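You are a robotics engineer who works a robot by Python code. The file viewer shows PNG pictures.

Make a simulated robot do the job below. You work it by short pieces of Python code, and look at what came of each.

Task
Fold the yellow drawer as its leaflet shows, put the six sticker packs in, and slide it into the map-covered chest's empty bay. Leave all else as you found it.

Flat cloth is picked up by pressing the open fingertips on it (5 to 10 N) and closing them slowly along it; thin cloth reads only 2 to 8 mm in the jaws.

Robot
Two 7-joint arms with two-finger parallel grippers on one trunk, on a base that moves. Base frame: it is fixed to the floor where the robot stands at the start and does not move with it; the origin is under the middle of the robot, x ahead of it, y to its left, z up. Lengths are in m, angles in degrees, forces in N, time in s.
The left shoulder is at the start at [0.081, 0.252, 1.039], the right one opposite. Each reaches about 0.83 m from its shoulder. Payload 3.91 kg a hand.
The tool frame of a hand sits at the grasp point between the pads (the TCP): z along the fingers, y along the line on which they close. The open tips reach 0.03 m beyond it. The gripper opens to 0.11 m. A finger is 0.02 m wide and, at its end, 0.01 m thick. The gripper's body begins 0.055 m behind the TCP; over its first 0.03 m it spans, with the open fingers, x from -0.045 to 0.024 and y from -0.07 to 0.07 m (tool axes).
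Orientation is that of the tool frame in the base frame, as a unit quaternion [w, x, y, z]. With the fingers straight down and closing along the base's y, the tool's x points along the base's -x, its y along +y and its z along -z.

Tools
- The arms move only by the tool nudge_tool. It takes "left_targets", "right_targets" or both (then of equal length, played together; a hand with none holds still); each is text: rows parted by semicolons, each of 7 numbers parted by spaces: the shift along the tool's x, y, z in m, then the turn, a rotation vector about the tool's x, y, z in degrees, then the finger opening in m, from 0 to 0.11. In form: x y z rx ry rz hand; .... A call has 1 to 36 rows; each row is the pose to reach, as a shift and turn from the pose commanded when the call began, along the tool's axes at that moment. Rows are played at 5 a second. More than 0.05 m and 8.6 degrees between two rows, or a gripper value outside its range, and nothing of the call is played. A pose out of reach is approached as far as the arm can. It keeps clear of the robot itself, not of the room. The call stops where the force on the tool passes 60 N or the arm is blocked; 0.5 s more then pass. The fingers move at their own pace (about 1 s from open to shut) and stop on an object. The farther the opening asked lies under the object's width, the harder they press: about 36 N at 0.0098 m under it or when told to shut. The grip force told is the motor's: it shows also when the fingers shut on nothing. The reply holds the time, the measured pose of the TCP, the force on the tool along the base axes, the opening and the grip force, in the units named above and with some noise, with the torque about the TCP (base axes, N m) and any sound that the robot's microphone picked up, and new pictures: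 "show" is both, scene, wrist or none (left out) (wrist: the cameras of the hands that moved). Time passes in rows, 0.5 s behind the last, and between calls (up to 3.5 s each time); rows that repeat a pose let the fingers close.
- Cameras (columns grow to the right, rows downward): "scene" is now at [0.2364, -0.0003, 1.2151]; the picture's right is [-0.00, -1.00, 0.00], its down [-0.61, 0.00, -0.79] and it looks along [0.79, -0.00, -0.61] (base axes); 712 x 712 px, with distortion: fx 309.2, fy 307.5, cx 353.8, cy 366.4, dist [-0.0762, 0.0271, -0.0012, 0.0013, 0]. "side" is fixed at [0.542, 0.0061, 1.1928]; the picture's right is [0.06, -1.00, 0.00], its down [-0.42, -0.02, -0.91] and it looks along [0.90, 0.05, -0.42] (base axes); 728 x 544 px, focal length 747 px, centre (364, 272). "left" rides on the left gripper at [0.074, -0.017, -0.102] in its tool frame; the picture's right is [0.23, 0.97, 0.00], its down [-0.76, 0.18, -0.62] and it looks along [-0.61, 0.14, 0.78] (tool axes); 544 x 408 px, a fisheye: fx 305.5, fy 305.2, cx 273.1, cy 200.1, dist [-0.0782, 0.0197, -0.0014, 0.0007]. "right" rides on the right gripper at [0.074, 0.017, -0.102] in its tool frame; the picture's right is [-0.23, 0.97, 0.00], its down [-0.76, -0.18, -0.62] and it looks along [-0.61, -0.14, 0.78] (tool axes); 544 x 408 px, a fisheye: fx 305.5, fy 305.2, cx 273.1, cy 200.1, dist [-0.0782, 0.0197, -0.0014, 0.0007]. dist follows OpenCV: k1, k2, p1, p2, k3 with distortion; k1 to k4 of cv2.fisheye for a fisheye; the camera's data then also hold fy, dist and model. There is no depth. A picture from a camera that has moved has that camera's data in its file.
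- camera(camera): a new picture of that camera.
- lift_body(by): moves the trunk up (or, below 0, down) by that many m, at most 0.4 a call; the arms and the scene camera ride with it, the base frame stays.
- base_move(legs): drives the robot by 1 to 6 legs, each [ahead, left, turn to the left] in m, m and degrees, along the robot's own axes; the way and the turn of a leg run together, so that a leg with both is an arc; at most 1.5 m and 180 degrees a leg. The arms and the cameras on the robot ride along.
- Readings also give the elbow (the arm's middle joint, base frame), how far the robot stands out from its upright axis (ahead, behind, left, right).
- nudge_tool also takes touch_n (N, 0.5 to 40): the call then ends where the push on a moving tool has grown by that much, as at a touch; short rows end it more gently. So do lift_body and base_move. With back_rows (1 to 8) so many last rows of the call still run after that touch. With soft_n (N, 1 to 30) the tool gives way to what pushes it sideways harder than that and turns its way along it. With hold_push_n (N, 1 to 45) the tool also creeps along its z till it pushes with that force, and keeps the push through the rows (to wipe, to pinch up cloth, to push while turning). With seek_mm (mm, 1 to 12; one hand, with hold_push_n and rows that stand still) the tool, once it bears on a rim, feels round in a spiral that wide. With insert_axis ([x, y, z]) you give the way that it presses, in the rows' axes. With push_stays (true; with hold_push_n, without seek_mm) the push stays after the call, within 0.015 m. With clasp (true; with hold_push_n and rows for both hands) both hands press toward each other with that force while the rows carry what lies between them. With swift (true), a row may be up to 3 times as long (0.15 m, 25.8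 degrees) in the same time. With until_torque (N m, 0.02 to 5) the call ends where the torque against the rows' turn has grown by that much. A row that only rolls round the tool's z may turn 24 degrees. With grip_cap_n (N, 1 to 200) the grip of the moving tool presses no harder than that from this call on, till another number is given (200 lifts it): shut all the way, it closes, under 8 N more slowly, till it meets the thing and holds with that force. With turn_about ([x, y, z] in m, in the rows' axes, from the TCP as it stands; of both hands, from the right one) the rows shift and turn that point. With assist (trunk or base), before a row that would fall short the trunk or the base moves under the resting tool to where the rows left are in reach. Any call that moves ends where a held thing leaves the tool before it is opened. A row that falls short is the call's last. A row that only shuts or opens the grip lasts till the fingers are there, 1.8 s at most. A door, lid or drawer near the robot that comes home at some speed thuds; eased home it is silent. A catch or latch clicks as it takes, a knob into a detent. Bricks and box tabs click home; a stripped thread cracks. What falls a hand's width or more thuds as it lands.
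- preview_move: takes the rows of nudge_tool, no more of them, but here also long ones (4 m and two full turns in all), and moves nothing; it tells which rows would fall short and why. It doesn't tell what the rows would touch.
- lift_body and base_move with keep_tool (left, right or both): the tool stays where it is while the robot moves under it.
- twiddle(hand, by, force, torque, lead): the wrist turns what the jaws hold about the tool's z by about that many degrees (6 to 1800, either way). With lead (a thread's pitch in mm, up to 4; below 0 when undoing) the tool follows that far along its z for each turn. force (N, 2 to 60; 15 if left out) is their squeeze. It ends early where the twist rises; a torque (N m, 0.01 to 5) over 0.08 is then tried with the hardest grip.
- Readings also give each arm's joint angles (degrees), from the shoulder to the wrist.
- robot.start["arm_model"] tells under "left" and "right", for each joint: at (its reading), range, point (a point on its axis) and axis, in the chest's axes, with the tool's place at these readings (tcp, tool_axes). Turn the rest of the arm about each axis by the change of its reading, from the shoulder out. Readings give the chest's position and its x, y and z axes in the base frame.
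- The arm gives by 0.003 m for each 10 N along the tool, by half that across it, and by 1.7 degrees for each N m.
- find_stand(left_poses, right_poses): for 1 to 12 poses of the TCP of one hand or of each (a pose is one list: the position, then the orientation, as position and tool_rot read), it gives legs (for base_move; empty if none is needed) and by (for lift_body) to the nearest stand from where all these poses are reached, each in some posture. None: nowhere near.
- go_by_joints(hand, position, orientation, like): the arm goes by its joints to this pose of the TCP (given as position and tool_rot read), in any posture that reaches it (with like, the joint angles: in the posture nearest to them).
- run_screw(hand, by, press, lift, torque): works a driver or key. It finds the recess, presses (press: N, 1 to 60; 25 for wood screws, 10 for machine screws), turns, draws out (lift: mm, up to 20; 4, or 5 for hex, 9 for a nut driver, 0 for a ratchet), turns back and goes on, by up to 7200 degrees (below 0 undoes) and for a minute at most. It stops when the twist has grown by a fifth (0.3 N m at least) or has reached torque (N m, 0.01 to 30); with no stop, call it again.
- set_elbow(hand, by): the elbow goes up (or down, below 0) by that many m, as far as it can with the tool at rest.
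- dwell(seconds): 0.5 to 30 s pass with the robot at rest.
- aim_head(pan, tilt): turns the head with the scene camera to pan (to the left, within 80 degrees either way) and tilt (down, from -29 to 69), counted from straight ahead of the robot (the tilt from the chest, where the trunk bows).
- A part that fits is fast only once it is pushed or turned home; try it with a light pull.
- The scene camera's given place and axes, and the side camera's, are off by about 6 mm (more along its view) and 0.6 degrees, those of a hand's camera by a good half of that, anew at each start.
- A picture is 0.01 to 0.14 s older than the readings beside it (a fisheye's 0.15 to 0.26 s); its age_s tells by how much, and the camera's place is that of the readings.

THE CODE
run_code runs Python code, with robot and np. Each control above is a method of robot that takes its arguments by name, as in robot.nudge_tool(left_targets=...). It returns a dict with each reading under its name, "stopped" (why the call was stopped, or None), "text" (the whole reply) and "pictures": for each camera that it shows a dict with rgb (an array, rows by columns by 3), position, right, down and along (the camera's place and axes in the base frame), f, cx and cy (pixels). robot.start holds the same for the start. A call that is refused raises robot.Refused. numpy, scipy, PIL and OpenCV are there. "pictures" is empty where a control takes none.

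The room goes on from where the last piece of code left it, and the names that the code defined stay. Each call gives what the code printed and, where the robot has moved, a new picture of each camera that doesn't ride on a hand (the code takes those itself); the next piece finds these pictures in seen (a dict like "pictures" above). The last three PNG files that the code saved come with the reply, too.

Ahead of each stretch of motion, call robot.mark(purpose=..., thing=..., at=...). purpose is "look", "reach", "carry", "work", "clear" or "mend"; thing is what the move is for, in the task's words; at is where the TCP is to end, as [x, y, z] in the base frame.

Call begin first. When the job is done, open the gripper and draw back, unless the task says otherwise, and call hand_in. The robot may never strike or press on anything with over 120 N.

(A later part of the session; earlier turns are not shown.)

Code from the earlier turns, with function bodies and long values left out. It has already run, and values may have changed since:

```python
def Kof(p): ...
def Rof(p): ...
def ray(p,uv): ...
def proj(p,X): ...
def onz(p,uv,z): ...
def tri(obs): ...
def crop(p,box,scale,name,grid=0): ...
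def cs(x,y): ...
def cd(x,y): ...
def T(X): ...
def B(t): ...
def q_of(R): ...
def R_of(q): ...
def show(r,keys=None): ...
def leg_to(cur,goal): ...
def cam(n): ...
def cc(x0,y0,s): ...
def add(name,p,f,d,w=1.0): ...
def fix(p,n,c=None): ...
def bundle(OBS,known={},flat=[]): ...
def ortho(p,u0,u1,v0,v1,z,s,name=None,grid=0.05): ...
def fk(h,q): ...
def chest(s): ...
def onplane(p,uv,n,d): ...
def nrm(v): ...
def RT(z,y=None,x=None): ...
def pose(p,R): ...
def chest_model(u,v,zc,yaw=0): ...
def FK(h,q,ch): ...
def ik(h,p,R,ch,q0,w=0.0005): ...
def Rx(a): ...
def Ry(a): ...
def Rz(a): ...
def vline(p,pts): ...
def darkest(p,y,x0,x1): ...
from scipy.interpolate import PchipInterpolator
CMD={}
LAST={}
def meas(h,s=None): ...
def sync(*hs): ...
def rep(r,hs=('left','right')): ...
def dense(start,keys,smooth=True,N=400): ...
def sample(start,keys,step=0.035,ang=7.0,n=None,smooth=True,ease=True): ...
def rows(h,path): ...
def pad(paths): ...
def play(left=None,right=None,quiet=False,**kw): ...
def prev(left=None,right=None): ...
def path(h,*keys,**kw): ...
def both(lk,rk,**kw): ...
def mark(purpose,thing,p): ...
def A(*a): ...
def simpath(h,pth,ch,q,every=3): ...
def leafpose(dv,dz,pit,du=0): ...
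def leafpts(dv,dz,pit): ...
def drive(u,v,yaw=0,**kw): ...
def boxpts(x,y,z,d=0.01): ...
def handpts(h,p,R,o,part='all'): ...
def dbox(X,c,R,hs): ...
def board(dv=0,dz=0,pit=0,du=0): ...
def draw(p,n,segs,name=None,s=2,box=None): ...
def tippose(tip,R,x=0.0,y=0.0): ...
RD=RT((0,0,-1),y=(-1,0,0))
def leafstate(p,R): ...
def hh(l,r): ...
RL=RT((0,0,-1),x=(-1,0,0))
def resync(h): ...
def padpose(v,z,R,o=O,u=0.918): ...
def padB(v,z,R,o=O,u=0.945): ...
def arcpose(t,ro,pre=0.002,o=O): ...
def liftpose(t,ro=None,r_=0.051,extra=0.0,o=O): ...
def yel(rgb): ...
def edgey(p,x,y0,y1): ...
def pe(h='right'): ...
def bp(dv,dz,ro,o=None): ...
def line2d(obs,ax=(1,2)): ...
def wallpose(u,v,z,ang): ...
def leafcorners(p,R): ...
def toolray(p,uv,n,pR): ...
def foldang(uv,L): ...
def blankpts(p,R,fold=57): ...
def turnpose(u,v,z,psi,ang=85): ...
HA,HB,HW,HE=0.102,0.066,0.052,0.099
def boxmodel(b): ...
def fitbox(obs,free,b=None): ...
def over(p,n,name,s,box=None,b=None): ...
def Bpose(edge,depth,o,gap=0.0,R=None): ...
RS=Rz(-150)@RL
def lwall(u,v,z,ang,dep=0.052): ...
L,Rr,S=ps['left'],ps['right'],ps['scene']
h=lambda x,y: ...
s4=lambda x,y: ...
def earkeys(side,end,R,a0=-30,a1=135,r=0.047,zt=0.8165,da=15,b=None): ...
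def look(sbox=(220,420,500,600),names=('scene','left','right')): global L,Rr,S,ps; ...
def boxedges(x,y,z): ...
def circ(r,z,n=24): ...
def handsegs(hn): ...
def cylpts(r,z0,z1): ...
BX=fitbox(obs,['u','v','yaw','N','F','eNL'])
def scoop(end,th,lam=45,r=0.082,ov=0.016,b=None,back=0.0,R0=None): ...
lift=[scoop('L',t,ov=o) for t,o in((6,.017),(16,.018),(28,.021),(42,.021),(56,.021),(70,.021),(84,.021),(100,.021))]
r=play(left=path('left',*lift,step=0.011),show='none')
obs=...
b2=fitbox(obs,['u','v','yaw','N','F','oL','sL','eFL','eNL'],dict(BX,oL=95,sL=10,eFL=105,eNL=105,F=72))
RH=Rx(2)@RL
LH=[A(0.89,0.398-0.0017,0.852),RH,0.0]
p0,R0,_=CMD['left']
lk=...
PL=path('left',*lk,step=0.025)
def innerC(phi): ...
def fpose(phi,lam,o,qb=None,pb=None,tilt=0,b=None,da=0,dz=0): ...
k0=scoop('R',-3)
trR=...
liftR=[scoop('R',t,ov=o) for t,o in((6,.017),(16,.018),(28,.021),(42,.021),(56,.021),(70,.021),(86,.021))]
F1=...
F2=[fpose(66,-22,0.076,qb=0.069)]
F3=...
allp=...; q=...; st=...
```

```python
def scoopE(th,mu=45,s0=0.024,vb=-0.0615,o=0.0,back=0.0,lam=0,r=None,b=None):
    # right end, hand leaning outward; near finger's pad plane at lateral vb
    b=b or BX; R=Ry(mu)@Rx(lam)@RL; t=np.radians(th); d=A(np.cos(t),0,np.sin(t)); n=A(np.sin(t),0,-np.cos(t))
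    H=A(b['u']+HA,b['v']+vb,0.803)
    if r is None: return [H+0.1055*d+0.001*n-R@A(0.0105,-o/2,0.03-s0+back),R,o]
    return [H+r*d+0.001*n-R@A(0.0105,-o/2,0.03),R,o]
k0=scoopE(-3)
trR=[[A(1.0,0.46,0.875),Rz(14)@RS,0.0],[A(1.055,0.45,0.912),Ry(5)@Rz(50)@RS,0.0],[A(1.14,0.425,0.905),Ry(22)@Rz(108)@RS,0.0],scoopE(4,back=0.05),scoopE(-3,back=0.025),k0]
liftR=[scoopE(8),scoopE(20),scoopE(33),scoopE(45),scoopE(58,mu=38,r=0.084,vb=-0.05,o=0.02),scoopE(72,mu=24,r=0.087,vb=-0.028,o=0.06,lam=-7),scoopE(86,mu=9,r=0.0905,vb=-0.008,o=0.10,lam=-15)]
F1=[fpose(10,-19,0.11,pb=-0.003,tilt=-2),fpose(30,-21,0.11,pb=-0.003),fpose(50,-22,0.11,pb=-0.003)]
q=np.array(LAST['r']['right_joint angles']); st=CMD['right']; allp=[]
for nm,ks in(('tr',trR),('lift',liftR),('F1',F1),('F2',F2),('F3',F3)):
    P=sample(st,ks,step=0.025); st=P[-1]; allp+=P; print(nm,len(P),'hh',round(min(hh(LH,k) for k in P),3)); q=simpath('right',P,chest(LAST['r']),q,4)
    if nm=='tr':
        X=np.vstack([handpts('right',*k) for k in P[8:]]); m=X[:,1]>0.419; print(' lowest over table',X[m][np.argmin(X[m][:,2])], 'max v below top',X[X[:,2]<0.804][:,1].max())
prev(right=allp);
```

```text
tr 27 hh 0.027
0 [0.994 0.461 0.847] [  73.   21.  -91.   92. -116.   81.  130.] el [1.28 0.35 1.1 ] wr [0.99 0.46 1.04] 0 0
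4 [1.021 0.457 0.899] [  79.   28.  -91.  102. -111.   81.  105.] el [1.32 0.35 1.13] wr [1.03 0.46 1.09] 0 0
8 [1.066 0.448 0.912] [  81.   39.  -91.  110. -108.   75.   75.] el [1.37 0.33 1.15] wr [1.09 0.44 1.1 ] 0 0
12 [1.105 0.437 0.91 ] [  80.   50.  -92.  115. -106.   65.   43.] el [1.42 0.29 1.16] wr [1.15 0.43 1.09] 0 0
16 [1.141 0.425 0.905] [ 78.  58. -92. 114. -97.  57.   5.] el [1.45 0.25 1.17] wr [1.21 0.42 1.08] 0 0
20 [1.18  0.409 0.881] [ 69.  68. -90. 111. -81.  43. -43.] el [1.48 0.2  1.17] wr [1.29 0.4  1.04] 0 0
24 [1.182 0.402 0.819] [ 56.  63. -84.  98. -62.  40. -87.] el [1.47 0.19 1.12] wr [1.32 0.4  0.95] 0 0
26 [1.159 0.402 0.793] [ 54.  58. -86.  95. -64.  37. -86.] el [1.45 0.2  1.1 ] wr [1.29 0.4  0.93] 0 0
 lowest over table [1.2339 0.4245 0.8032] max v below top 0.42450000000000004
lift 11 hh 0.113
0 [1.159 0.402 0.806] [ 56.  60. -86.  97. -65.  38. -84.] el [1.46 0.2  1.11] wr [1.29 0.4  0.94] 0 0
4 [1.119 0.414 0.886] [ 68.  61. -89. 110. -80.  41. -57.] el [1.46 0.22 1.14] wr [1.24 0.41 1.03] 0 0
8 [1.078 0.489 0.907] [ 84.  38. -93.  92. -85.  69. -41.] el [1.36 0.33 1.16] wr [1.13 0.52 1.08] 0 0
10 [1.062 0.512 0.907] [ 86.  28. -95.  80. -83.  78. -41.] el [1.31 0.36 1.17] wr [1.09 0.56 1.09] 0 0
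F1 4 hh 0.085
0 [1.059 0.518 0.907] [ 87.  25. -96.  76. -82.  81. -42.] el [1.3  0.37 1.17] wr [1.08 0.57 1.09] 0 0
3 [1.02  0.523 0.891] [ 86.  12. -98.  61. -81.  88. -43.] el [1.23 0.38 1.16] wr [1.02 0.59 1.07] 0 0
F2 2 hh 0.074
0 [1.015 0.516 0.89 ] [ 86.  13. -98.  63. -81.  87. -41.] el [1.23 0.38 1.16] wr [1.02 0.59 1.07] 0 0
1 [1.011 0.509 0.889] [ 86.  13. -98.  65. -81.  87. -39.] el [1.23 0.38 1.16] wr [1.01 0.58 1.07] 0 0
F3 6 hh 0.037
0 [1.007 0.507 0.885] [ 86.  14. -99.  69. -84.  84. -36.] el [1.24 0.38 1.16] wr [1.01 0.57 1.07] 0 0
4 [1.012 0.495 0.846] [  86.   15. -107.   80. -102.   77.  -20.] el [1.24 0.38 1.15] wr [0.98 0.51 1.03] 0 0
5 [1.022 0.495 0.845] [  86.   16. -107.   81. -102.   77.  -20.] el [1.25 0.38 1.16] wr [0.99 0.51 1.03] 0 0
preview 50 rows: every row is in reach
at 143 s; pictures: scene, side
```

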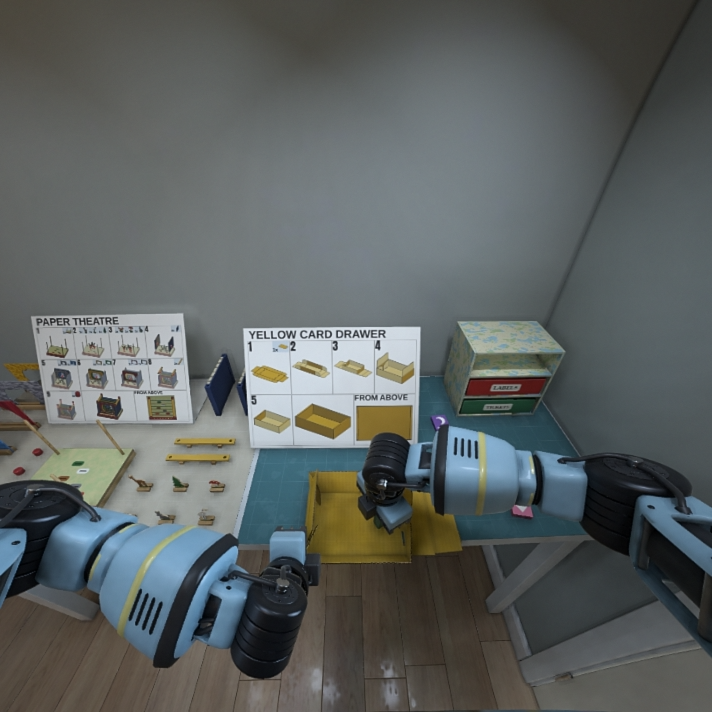

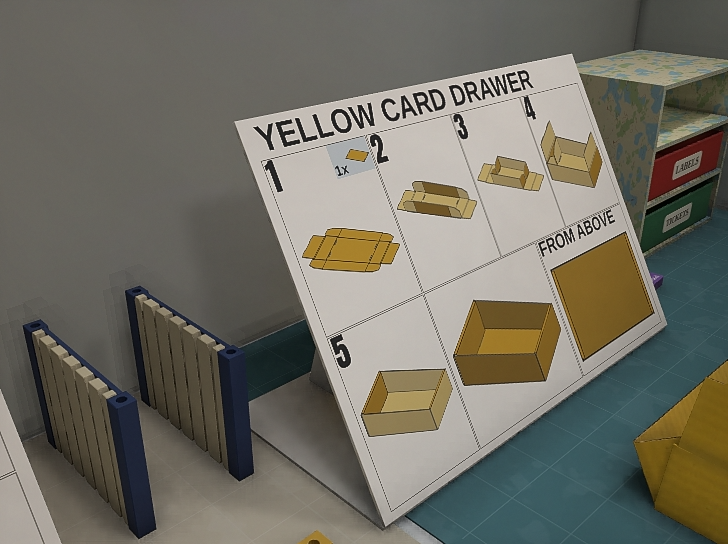

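```python
def mk(mu,lam,s0=0.026):
    vb=-0.0615-0.004*np.sin(np.radians(lam))
    k0=scoopE(-3,mu=mu,lam=lam,s0=s0,vb=vb)
    tr=[[A(1.0,0.46,0.875),Rz(14)@RS,0.0],[A(1.05,0.45,0.91),Rz(50)@RS,0.0],[A(1.12,0.42,0.895),Ry(mu*.35)@Rx(lam*.4)@Rz(108)@RS,0.0],scoopE(3,mu=mu*.9,lam=lam,s0=s0,back=0.04,vb=vb),scoopE(-3,mu=mu,lam=lam,s0=s0,back=0.02,vb=vb),k0]
    lf=[scoopE(t,mu=mu,lam=lam,s0=s0,vb=vb) for t in(8,20,33,45,55)]
    return tr,lf
for mu,lam in((35,0),(35,15),(30,20),(25,25),(0,32)):
    tr,lf=mk(mu,lam); P=sample(CMD['right'],tr+lf,step=0.025); q=np.array(LAST['r']['right_joint angles']); ch=chest(LAST['r']); E=[];Q=[];er=0
    for p,R,o in P:
        q,e1,e2=ik('right',p,R,ch,q); E.append(FK('right',q,ch)[0][3]); Q.append(q); er=max(er,e1)
    E=np.array(E);Q=np.array(Q); X=np.vstack([handpts('right',*k) for k in P[8:]])
    print(mu,lam,'elbow max u',E[:,0].max().round(3),'q5',Q[:,4].min().round(),'q6',Q[:,5].min().round(),'err',round(er),'max v below top',X[X[:,2]<0.804][:,1].max().round(4))
```

```text
35 0 elbow max u 1.47 q5 -116.0 q6 35.0 err 0 max v below top 0.4185
35 15 elbow max u 1.481 q5 -124.0 q6 15.0 err 0 max v below top 0.4179
30 20 elbow max u 1.481 q5 -148.0 q6 22.0 err 0 max v below top 0.4194
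25 25 elbow max u 1.478 q5 -163.0 q6 31.0 err 0 max v below top 0.4209
0 32 elbow max u 1.428 q5 -163.0 q6 63.0 err 5 max v below top 0.4226
at 143 s; pictures: none, as the robot has not moved
```

```python
def trial(hn,P,ch,q):
    E=[];Q=[];er=0
    for p,R,o in P:
        q,e1,e2=ik(hn,p,R,ch,q); E.append(FK(hn,q,ch)[0][3]); Q.append(q); er=max(er,e1)
    return np.array(E),np.array(Q),er
q0=np.array(LAST['r']['right_joint angles'])
for bu,bv in((0.932,0.049),(0.85,0.049),(0.80,0.049),(0.85,0.0),(0.932,-0.03)):
    ch=chest_model(bu,bv,1.25)
    for mu,lam in((40,0),(0,38)):
        tr,lf=mk(mu,lam); P=[CMD['right']]*4+sample(CMD['right'],tr+lf,step=0.025); E,Q,er=trial('right',P,ch,q0)
        print(bu,bv,mu,lam,'elbow max u',E[:,0].max().round(3),'q5',Q[:,4].min().round(),'q6',Q[:,5].min().round(),'err',round(er))
    P=[CMD['right']]*4+sample(CMD['right'],[[A(1.2,0.5,0.92),RD if 0 else Rz(60)@RS,0.06],[A(1.445,0.565,0.835),Rz(60)@RS,0.06],[A(1.423,0.492,0.835),Rz(60)@RS,0.06]]); E,Q,er=trial('right',P,ch,q0); print('   packs elbow',E[:,0].max().round(3),Q[-1].round(),round(er))
for lam in(35,40):
    k=scoop('R',-3,lam=lam,ov=0.015); P=sample(CMD['right'],[trR[0],trR[1],[A(1.115,0.41,0.905),Rx(15)@Rz(100)@RS,0.0],scoop('R',14,lam=lam,back=0.045),scoop('R',-3,lam=lam,back=0.025),k],step=0.025); prev(right=P)
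```

```text
0.932 0.049 40 0 elbow max u 1.475 q5 -118.0 q6 35.0 err 0
0.932 0.049 0 38 elbow max u 1.422 q5 -163.0 q6 69.0 err 12
   packs elbow 1.471 [ 74.  64. -91.  79. -97.  63.  16.] 0
0.85 0.049 40 0 elbow max u 1.413 q5 -117.0 q6 41.0 err 0
0.85 0.049 0 38 elbow max u 1.4 q5 -163.0 q6 63.0 err 6
   packs elbow 1.39 [ 72.  65. -88.  64. -91.  63.  -1.] 0
0.8 0.049 40 0 elbow max u 1.37 q5 -116.0 q6 46.0 err 0
0.8 0.049 0 38 elbow max u 1.373 q5 -163.0 q6 55.0 err 1
   packs elbow 1.34 [ 72.  62. -87.  51. -86.  64. -13.] 12
0.85 0.0 40 0 elbow max u 1.397 q5 -114.0 q6 49.0 err 0
0.85 0.0 0 38 elbow max u 1.393 q5 -163.0 q6 59.0 err 4
   packs elbow 1.354 [ 74.  54. -87.  47. -89.  66.  -8.] 18
0.932 -0.03 40 0 elbow max u 1.445 q5 -113.0 q6 47.0 err 0
0.932 -0.03 0 38 elbow max u 1.419 q5 -163.0 q6 57.0 err 5
   packs elbow 1.418 [ 75.  49. -85.  54. -95.  68.   5.] 11
preview 27 rows: right hand would fall short: row 23, 24, 25, 26, 27 (row 23: joint 3, 5 at its end (1 is at the shoulder); short by 0.005 m and 3.0 degrees; another posture of the arm reaches the last pose; with assist the robot looks for a place from which the rows are in reach)
preview 27 rows: right hand would fall short: row 23, 24, 25, 26, 27 (row 23: joint 3, 5 at its end (1 is at the shoulder); short by 0.013 m and 7.0 degrees; another posture of the arm reaches the last pose; with assist the robot looks for a place from which the rows are in reach)
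at 143 s; pictures: scene, side
```

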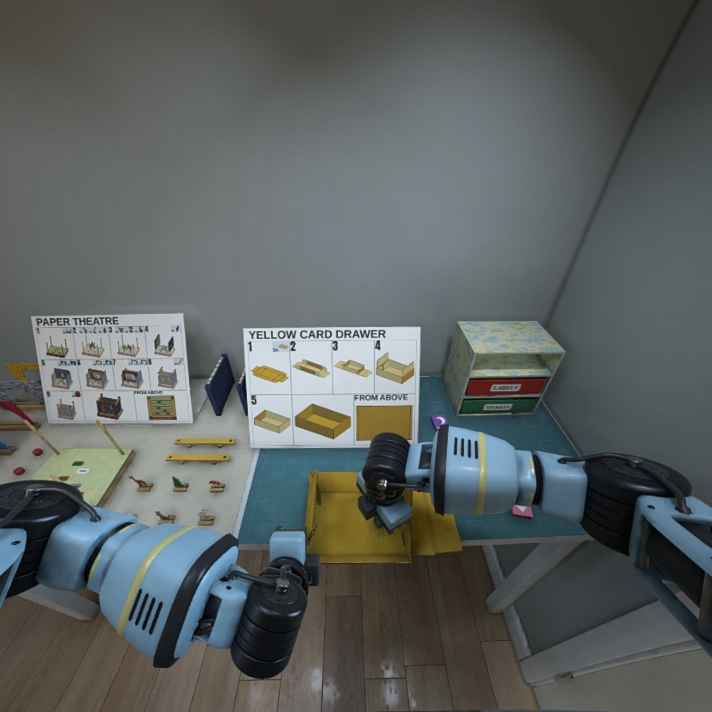

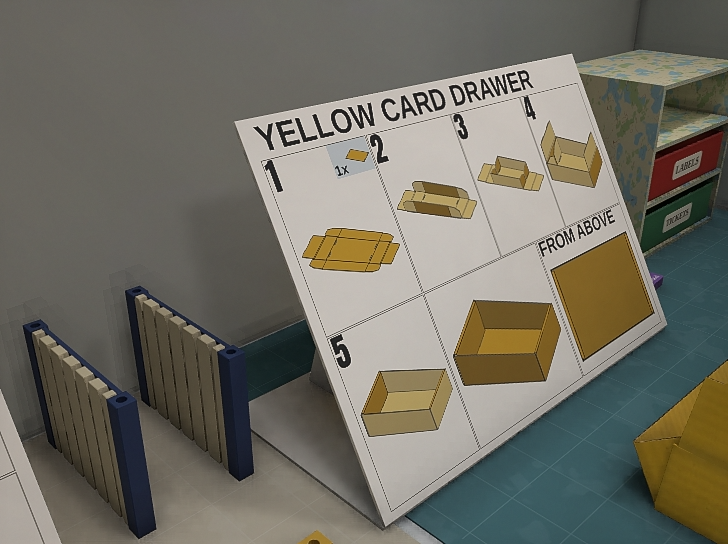

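```python
mark('reach','yellow drawer: near side wall, to hold it upright',LH[0])
P=path('left',*lk,step=0.025)+[[LH[0],RH,0.0]]
r=play(left=P,show='none')
look(names=('scene','left'))
```

```text
t 145.0 stopped: stopped in row 10 (left hand): the force on the tool passed its limit at 66 N (the readings are from after the stop); the commanded pose is now the measured one base [0.9325 0.0491] 0.1 chest z 1.249
  left [0.897  0.4004 0.8819] z [ 0.01  0.11 -0.99] y [-0.01  0.99  0.11] F [ 0.8 -1.4  4.6] M [ 0.09  0.02 -0.04] open 0.0658 grip 0.2 err [ 7.   4.1 29.9] 4.6 
     q [72.9, 21.1, -91.0, 109.8, 54.8, -87.8, -0.2] elbow [0.586 0.347 1.09 ]
  > left joints allow a turn about the tool's z of: [130.0, -170.0]
  > stops so far: 1, the hardest at 66 N
  > stopped in row 10 (left hand): the force on the tool passed its limit at 66 N (the readings are from after the stop); the commanded pose is now the measured one
at 145 s; hardest force stop 66 N; pictures: scene, side, scene.png, left.png
```

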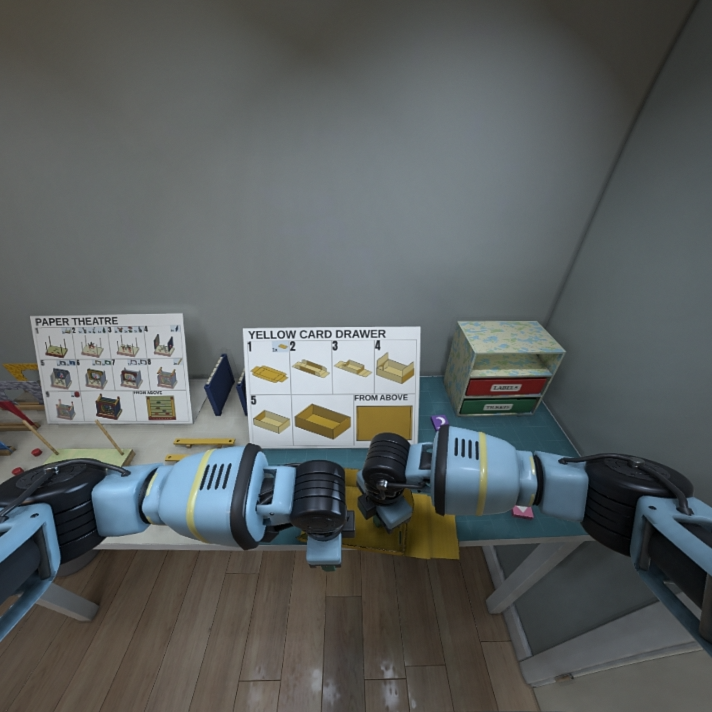

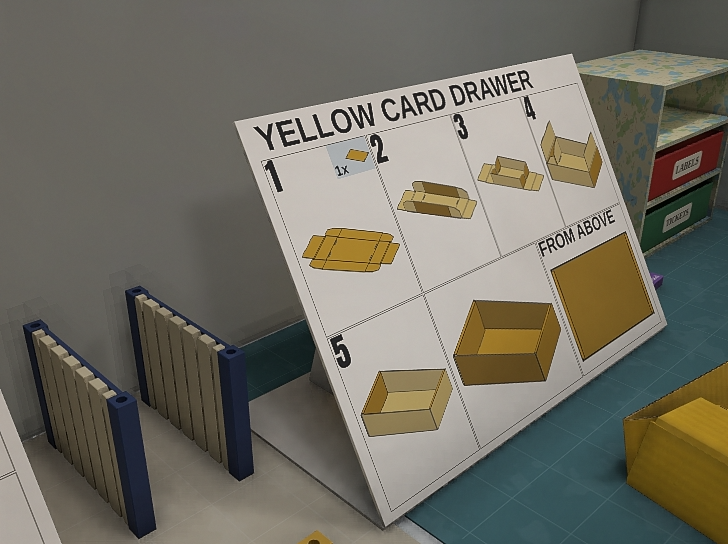

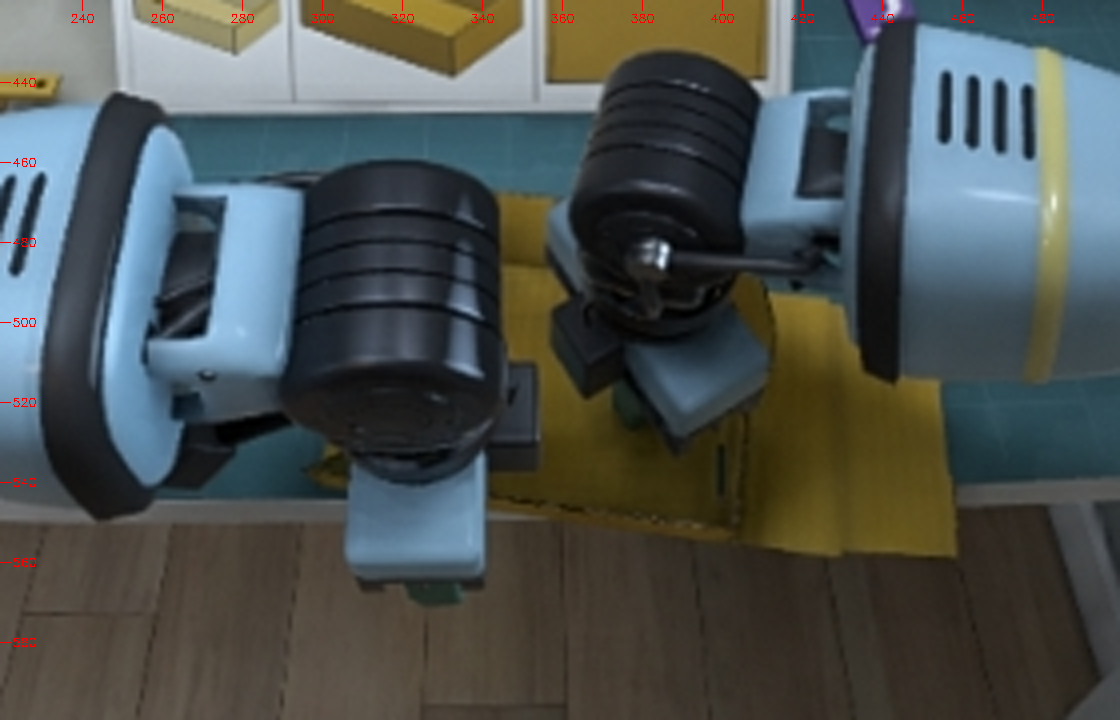

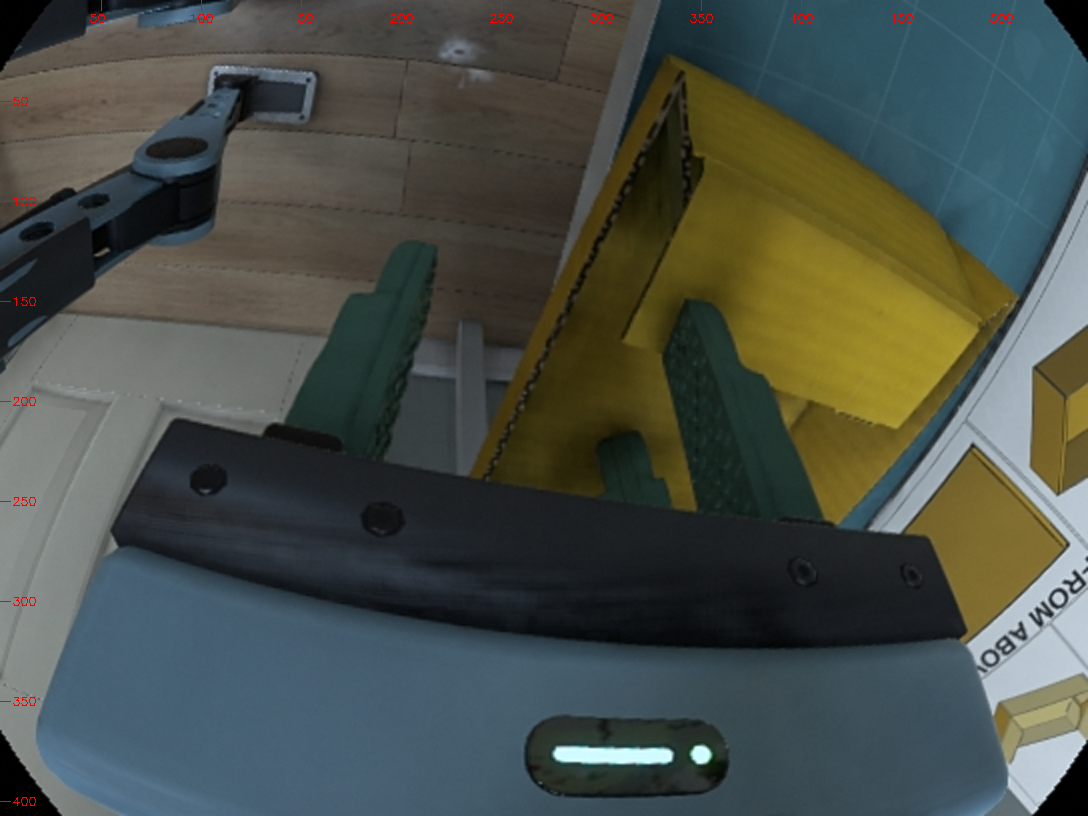

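```python
Sd=cam('side')
crop(L,(220,10,530,270),4,'/tmp/left.png',20); crop(Sd,(590,330,728,544),5,'/tmp/side.png',20); crop(Rr,(0,0,544,408),2,'/tmp/right.png',50)
rep(LAST['r']); print(LAST['r']['text'])
```

```text
t 145.0 stopped: stopped in row 10 (left hand): the force on the tool passed its limit at 66 N (the readings are from after the stop); the commanded pose is now the measured one base [0.9325 0.0491] 0.1 chest z 1.249
  left [0.897  0.4004 0.8819] z [ 0.01  0.11 -0.99] y [-0.01  0.99  0.11] F [ 0.8 -1.4  4.6] M [ 0.09  0.02 -0.04] open 0.0658 grip 0.2 err [0. 0. 0.] 0.0 
     q [72.9, 21.1, -91.0, 109.8, 54.8, -87.8, -0.2] elbow [0.586 0.347 1.09 ]
  right [0.9921 0.4646 0.8336] z [-0.01  0.02 -1.  ] y [ 0.49 -0.87 -0.02] F [-0.2 -1.1  1.3] M [-0.14  0.03 -0.01] open 0.0001 grip 27.3 err [-0.3  3.8 -0.1] 1.0 
     q [72.4, 20.6, -90.7, 91.2, -118.3, 79.3, 133.7] elbow [1.271 0.348 1.091]
  > left joints allow a turn about the tool's z of: [130.0, -170.0]
  > stops so far: 1, the hardest at 66 N
  > stopped in row 10 (left hand): the force on the tool passed its limit at 66 N (the readings are from after the stop); the commanded pose is now the measured one
time: 145.0
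left_position: [0.9306, -0.3144, 0.8819]
left_tool_rot: [0.026, 0.361, 0.931, 0.051]
left_contact_force: [-0.4, -1.6, 4.6]
left_ft_torque: [0.08, -0.05, -0.04]
left_opening: 0.0658
left_grasp_force: 0.2
left_joint angles: [72.9, 21.1, -91.0, 109.8, 54.8, -87.8, -0.2]
left_elbow: [0.6661, -0.1422, 1.0896]
right_position: [1.0441, -0.3317, 0.8336]
right_tool_rot: [-0.01, 0.993, -0.114, 0.002]
right_contact_force: [-0.9, -0.7, 1.3]
right_ft_torque: [-0.08, 0.12, -0.01]
right_opening: 0.0001
right_grasp_force: 27.3
right_joint angles: [72.4, 20.6, -90.7, 91.2, -118.3, 79.3, 133.7]
right_elbow: [1.1698, -0.6072, 1.0911]
left joints allow a turn about the tool's z of: [130.0, -170.0]
trunk travel left (down, up): [-0.5, 0.014]
robot x, y, heading: [0.7184, -0.5965, 47.4]
stands out: [0.474, 0.28, 0.399, 0.403]
chest position: [0.7143, -0.5979, 1.249]
chest axes: [[0.6659, 0.7205, -0.1937], [-0.7344, 0.6788, 0.0001], [0.1315, 0.1422, 0.9811]]
head pan, tilt: [-0.2, 37.7]
stops so far: 1, the hardest at 66 N
stopped in row 10 (left hand): the force on the tool passed its limit at 66 N (the readings are from after the stop); the commanded pose is now the measured one
at 145 s; pictures: left.png, side.png, right.png
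```

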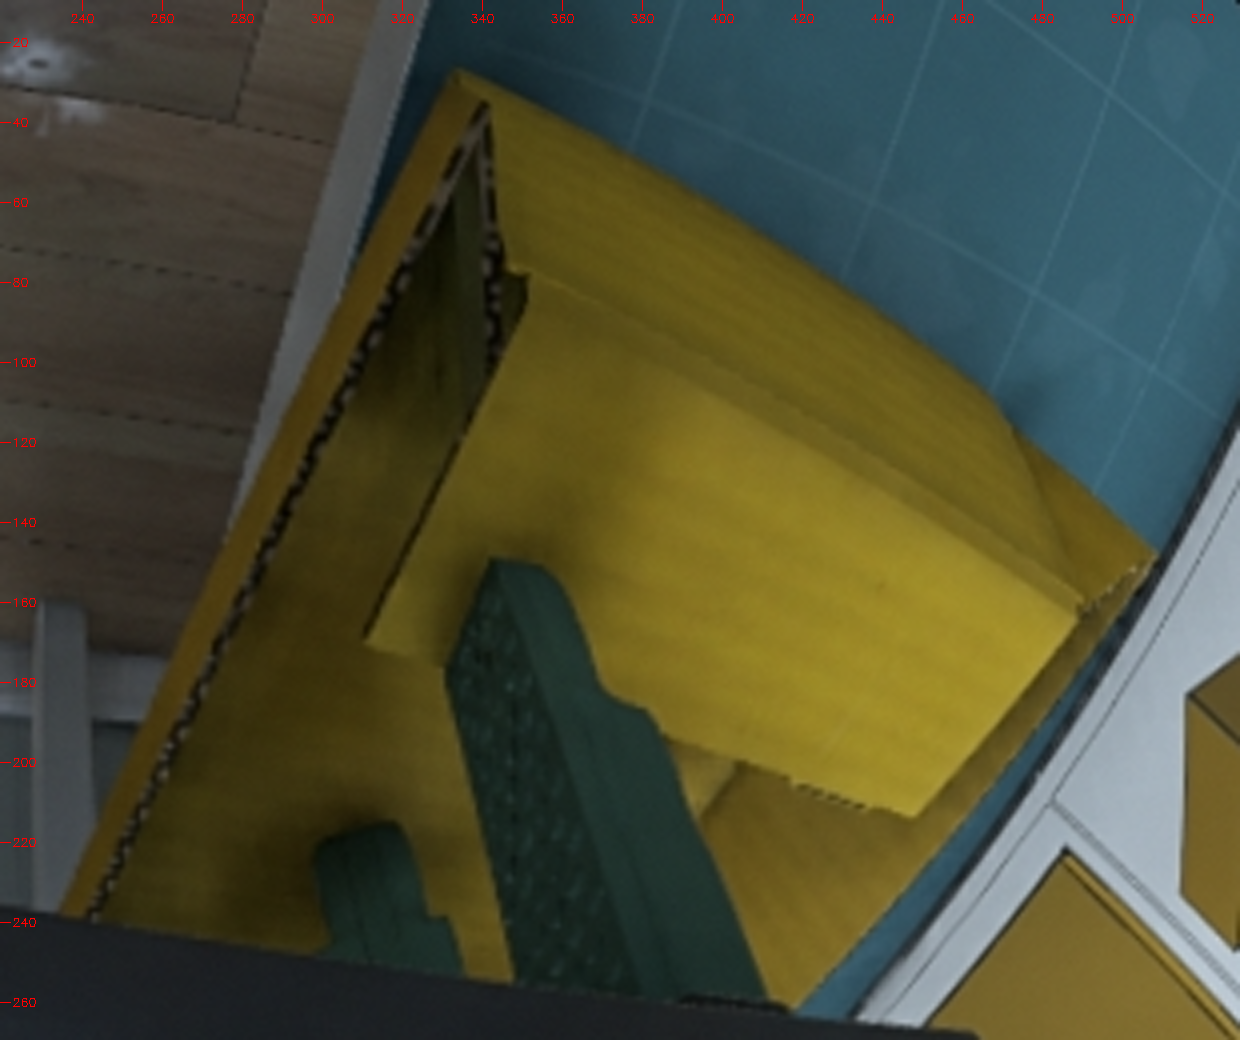

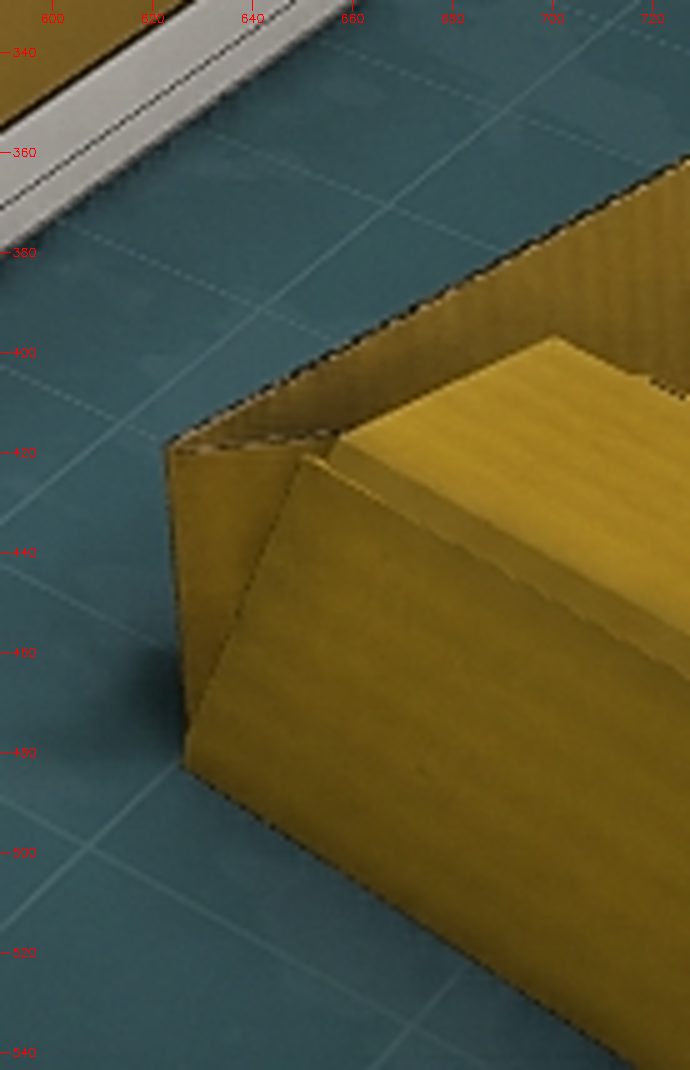

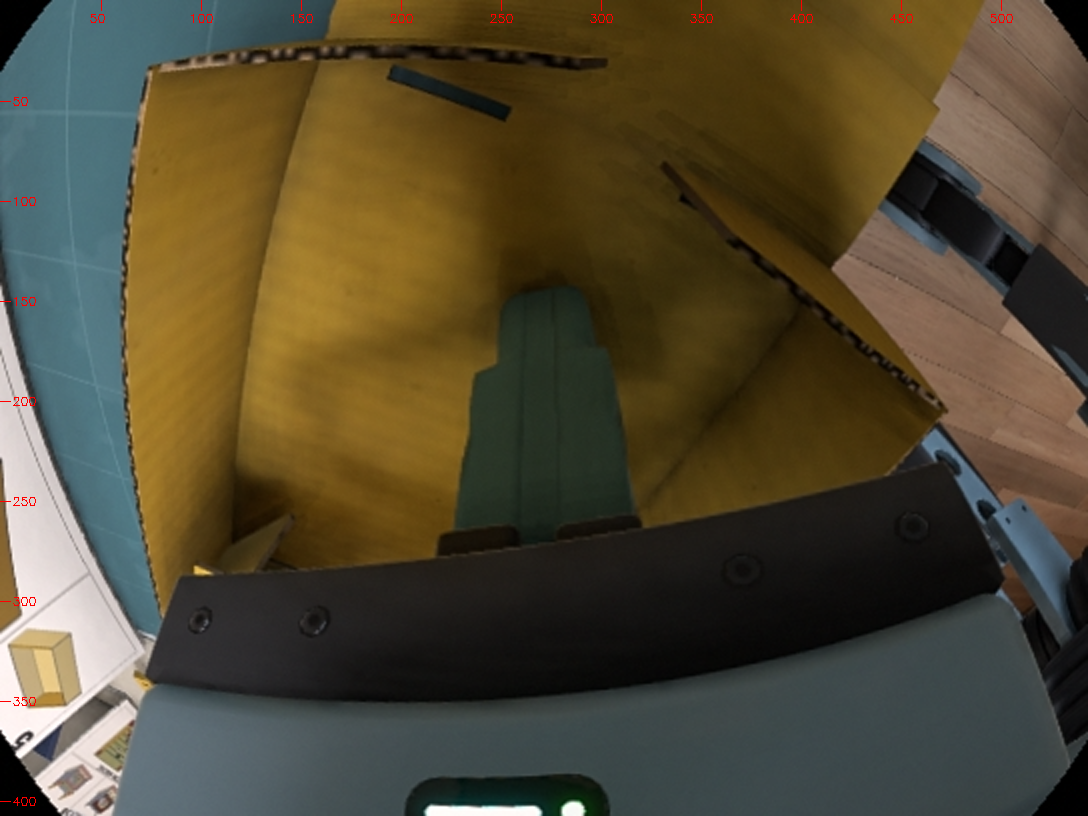

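```python
l4=lambda x,y:(220+(x+.5)/4-.5,10+(y+.5)/4-.5)
d5=lambda x,y:(590+(x+.5)/5-.5,330+(y+.5)/5-.5)
obs=[(L,'left','oL',0,l4(458,70)),(L,'left','oL',1,l4(508,272)),(L,'left','iL',0,l4(524,298)),(L,'left','iL',1,l4(365,640)),(L,'left','iL',2,l4(915,815)),(L,'left','iL',3,l4(1078,618)),(L,'left','N',1,l4(485,103)),(L,'left','N',(1,2),l4(100,905)),(L,'left','F',1,l4(1152,553)),(L,'left','eNL',(0,1),l4(495,340)),
 (Rr,'right','slotRf',0,h(509,114)),(Rr,'right','slotRf',1,h(390,73)),(Rr,'right','F',2,h(150,68)),(Rr,'right','N',2,h(946,410)),(Rr,'right','eNR',3,h(665,166)),(Rr,'right','eFR',3,h(607,62)),(Rr,'right','eFL',3,h(291,517)),
 (S,'scene','iR',1,s4(956,555)),(S,'scene','slotRn',1,s4(720,497)),
 (Sd,'side','F',1,d5(167,445)),(Sd,'side','oL',3,d5(183,765)),(Sd,'side','oL',2,d5(305,457)),(Sd,'side','iL',3,d5(338,438)),(Sd,'side','iL',2,d5(555,337)),(Sd,'side','eFL',(0,1),d5(320,436))]
b2=fitbox(obs,['u','v','yaw','N','F','oL','sL','iL','eFL','eNL','eNR','eFR'],dict(BX,yaw=-9,oL=115,sL=30,iL=35,eFL=135,eNL=135,N=72))
over(L,'left','/tmp/left.png',4,(220,10,530,270),b=b2); over(Sd,'side','/tmp/side.png',5,(590,330,728,544),b=b2); over(Rr,'right','/tmp/right.png',2,b=b2);
```

```text
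{'u': 0.9379, 'v': 0.4785, 'yaw': -8.2456, 'N': 75.2426, 'F': 76.8543, 'oL': 116.4441, 'sL': -1.452, 'iL': 66.7429, 'eFL': 153.2897, 'eNL': 153.423, 'eNR': 85.4195, 'eFR': 73.3898} res [ 1.  -5.6 -3.6 -2.3 -2.7  1.1 -4.  -0.2  3.4  2.3  3.6  3.4  0.9 -5.1 -1.3  6.9  0.8  0.  -0.4 -3.3  2.1 -3.1  1.9 -3.   2.4 -1.8 -2.9 -2.   0.3  0.   0.5
 -0.7 -0.6  1.1 -1.3  0.9 -1.3  2.2 -5.4  0.9 -1.5  2.2 -2.6  0.1 -4.7  1.2 -0.7]
at 145 s; pictures: left.png, side.png, right.png
```

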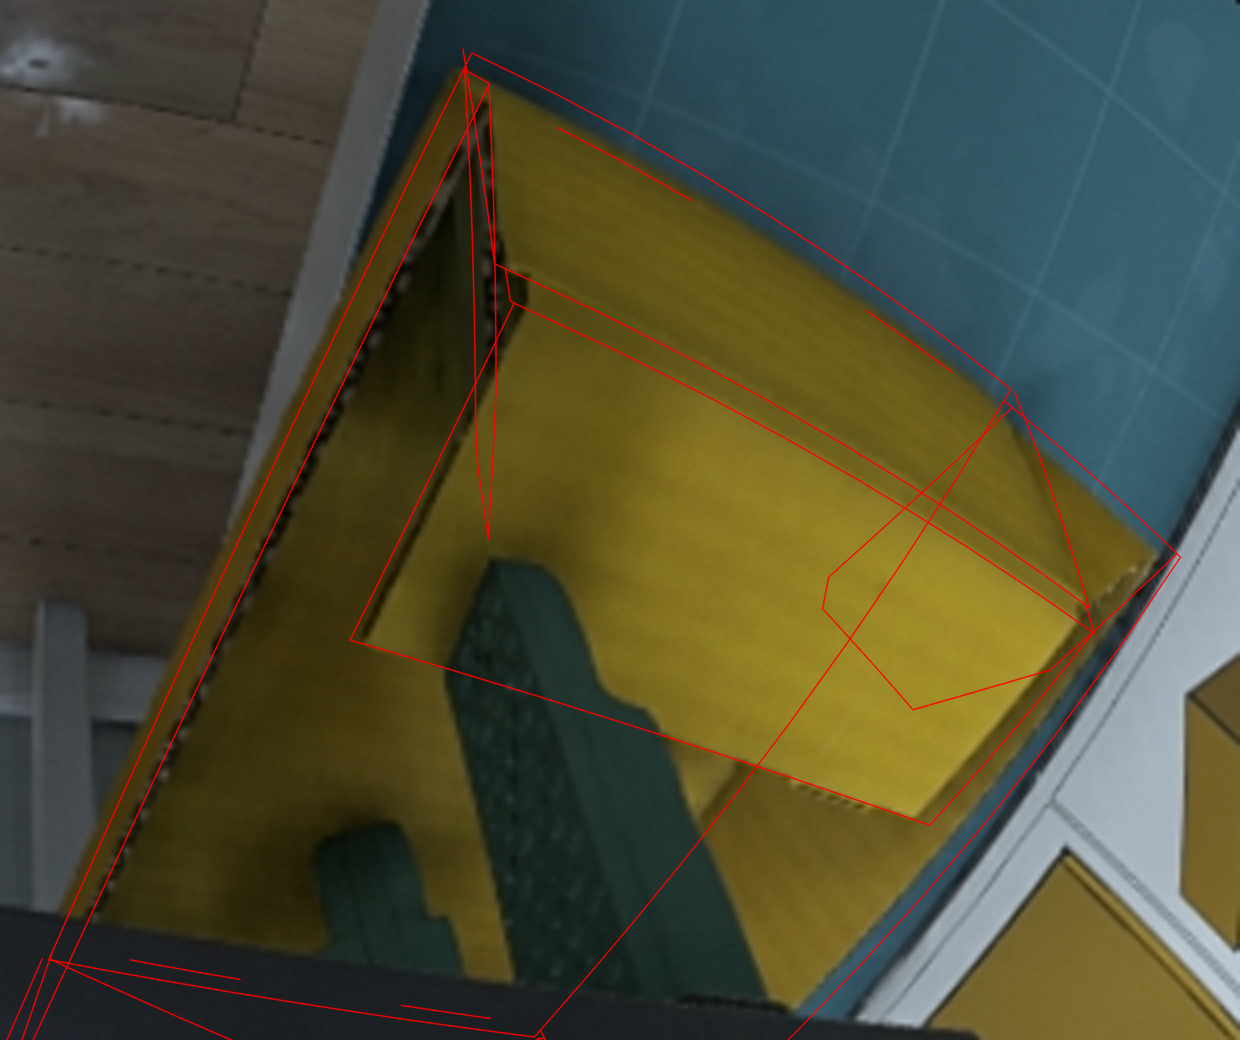

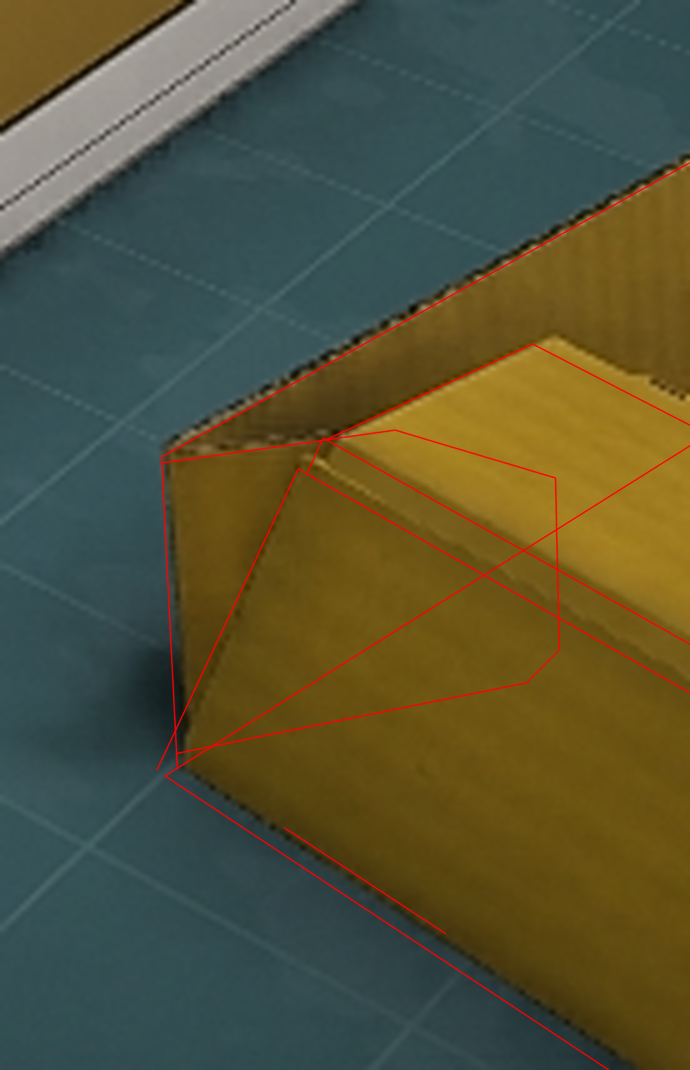

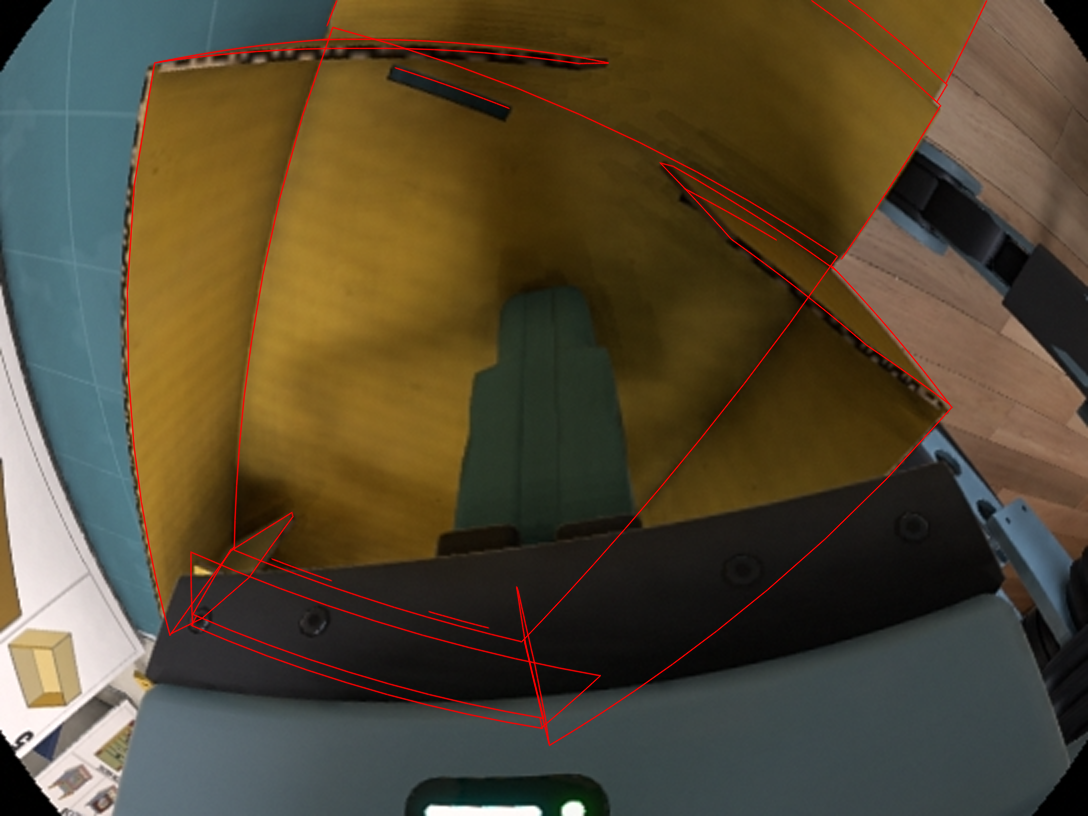

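```python
BX.update(u=0.938,v=0.478,yaw=-8.2,N=75,F=76)
def bpt(a,b_,z,b=None):
    b=b or BX; return A(b['u'],b['v'],0)+Rz(b['yaw'])@A(a,b_,0)+A(0,0,z)
sync()
RH=Rz(BX['yaw'])@Rx(2)@RL
LH=[bpt(-0.046,-0.066-0.0017,0.852),RH,0.0]; print(LH[0],hh([LH[0],RH,0.06],CMD['right']))
up=[LH[0]+A(0.002,-0.004,0.072),RH,0.066]
mark('mend','yellow drawer: left end wall, let spring back',up[0])
PL=path('left',[CMD['left'][0]+A(0.001,0,0.02),CMD['left'][1],0.066],up,step=0.012)
pr=CMD['right']; PR=[[pr[0]-A(0,0,0.0025),pr[1],0.0]]*len(PL)
print(min(hh(k,pr) for k in PL))
r=play(left=PL,right=PR,show='none')
look(); Sd=cam('side')
```

```text
[0.8828 0.4176 0.852 ] 0.02394344692495545
0.0226497840662286
t 147.4 stopped: None base [0.9324 0.0492] 0.1 chest z 1.2499
  left [0.8814 0.4171 0.9214] z [ 0.01  0.02 -1.  ] y [0.14 0.99 0.02] F [0.  0.  1.5] M [0.06 0.   0.02] open 0.0658 grip 0.3 err [-3.4  3.6 -2.6] 1.0 
     q [77.0, 22.9, -87.2, 108.1, 66.3, -90.0, -13.6] elbow [0.577 0.355 1.117]
  right [0.9907 0.4655 0.8333] z [-0.01  0.02 -1.  ] y [ 0.5  -0.87 -0.02] F [ 1.4 -1.5  8.9] M [-0.09 -0.05  0.03] open 0.0001 grip 28.1 err [-1.5  0.8  2.2] 0.2 
     q [72.1, 20.5, -90.8, 90.7, -118.3, 79.1, 133.4] elbow [1.271 0.349 1.092]
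  > left joints allow a turn about the tool's z of: [130.0, -170.0]
  > right joints allow a turn about the tool's z of: [70.0, -310.0]
  > stops so far: 1, the hardest at 66 N
at 147 s; pictures: scene, side, scene.png, left.png, right.png
```

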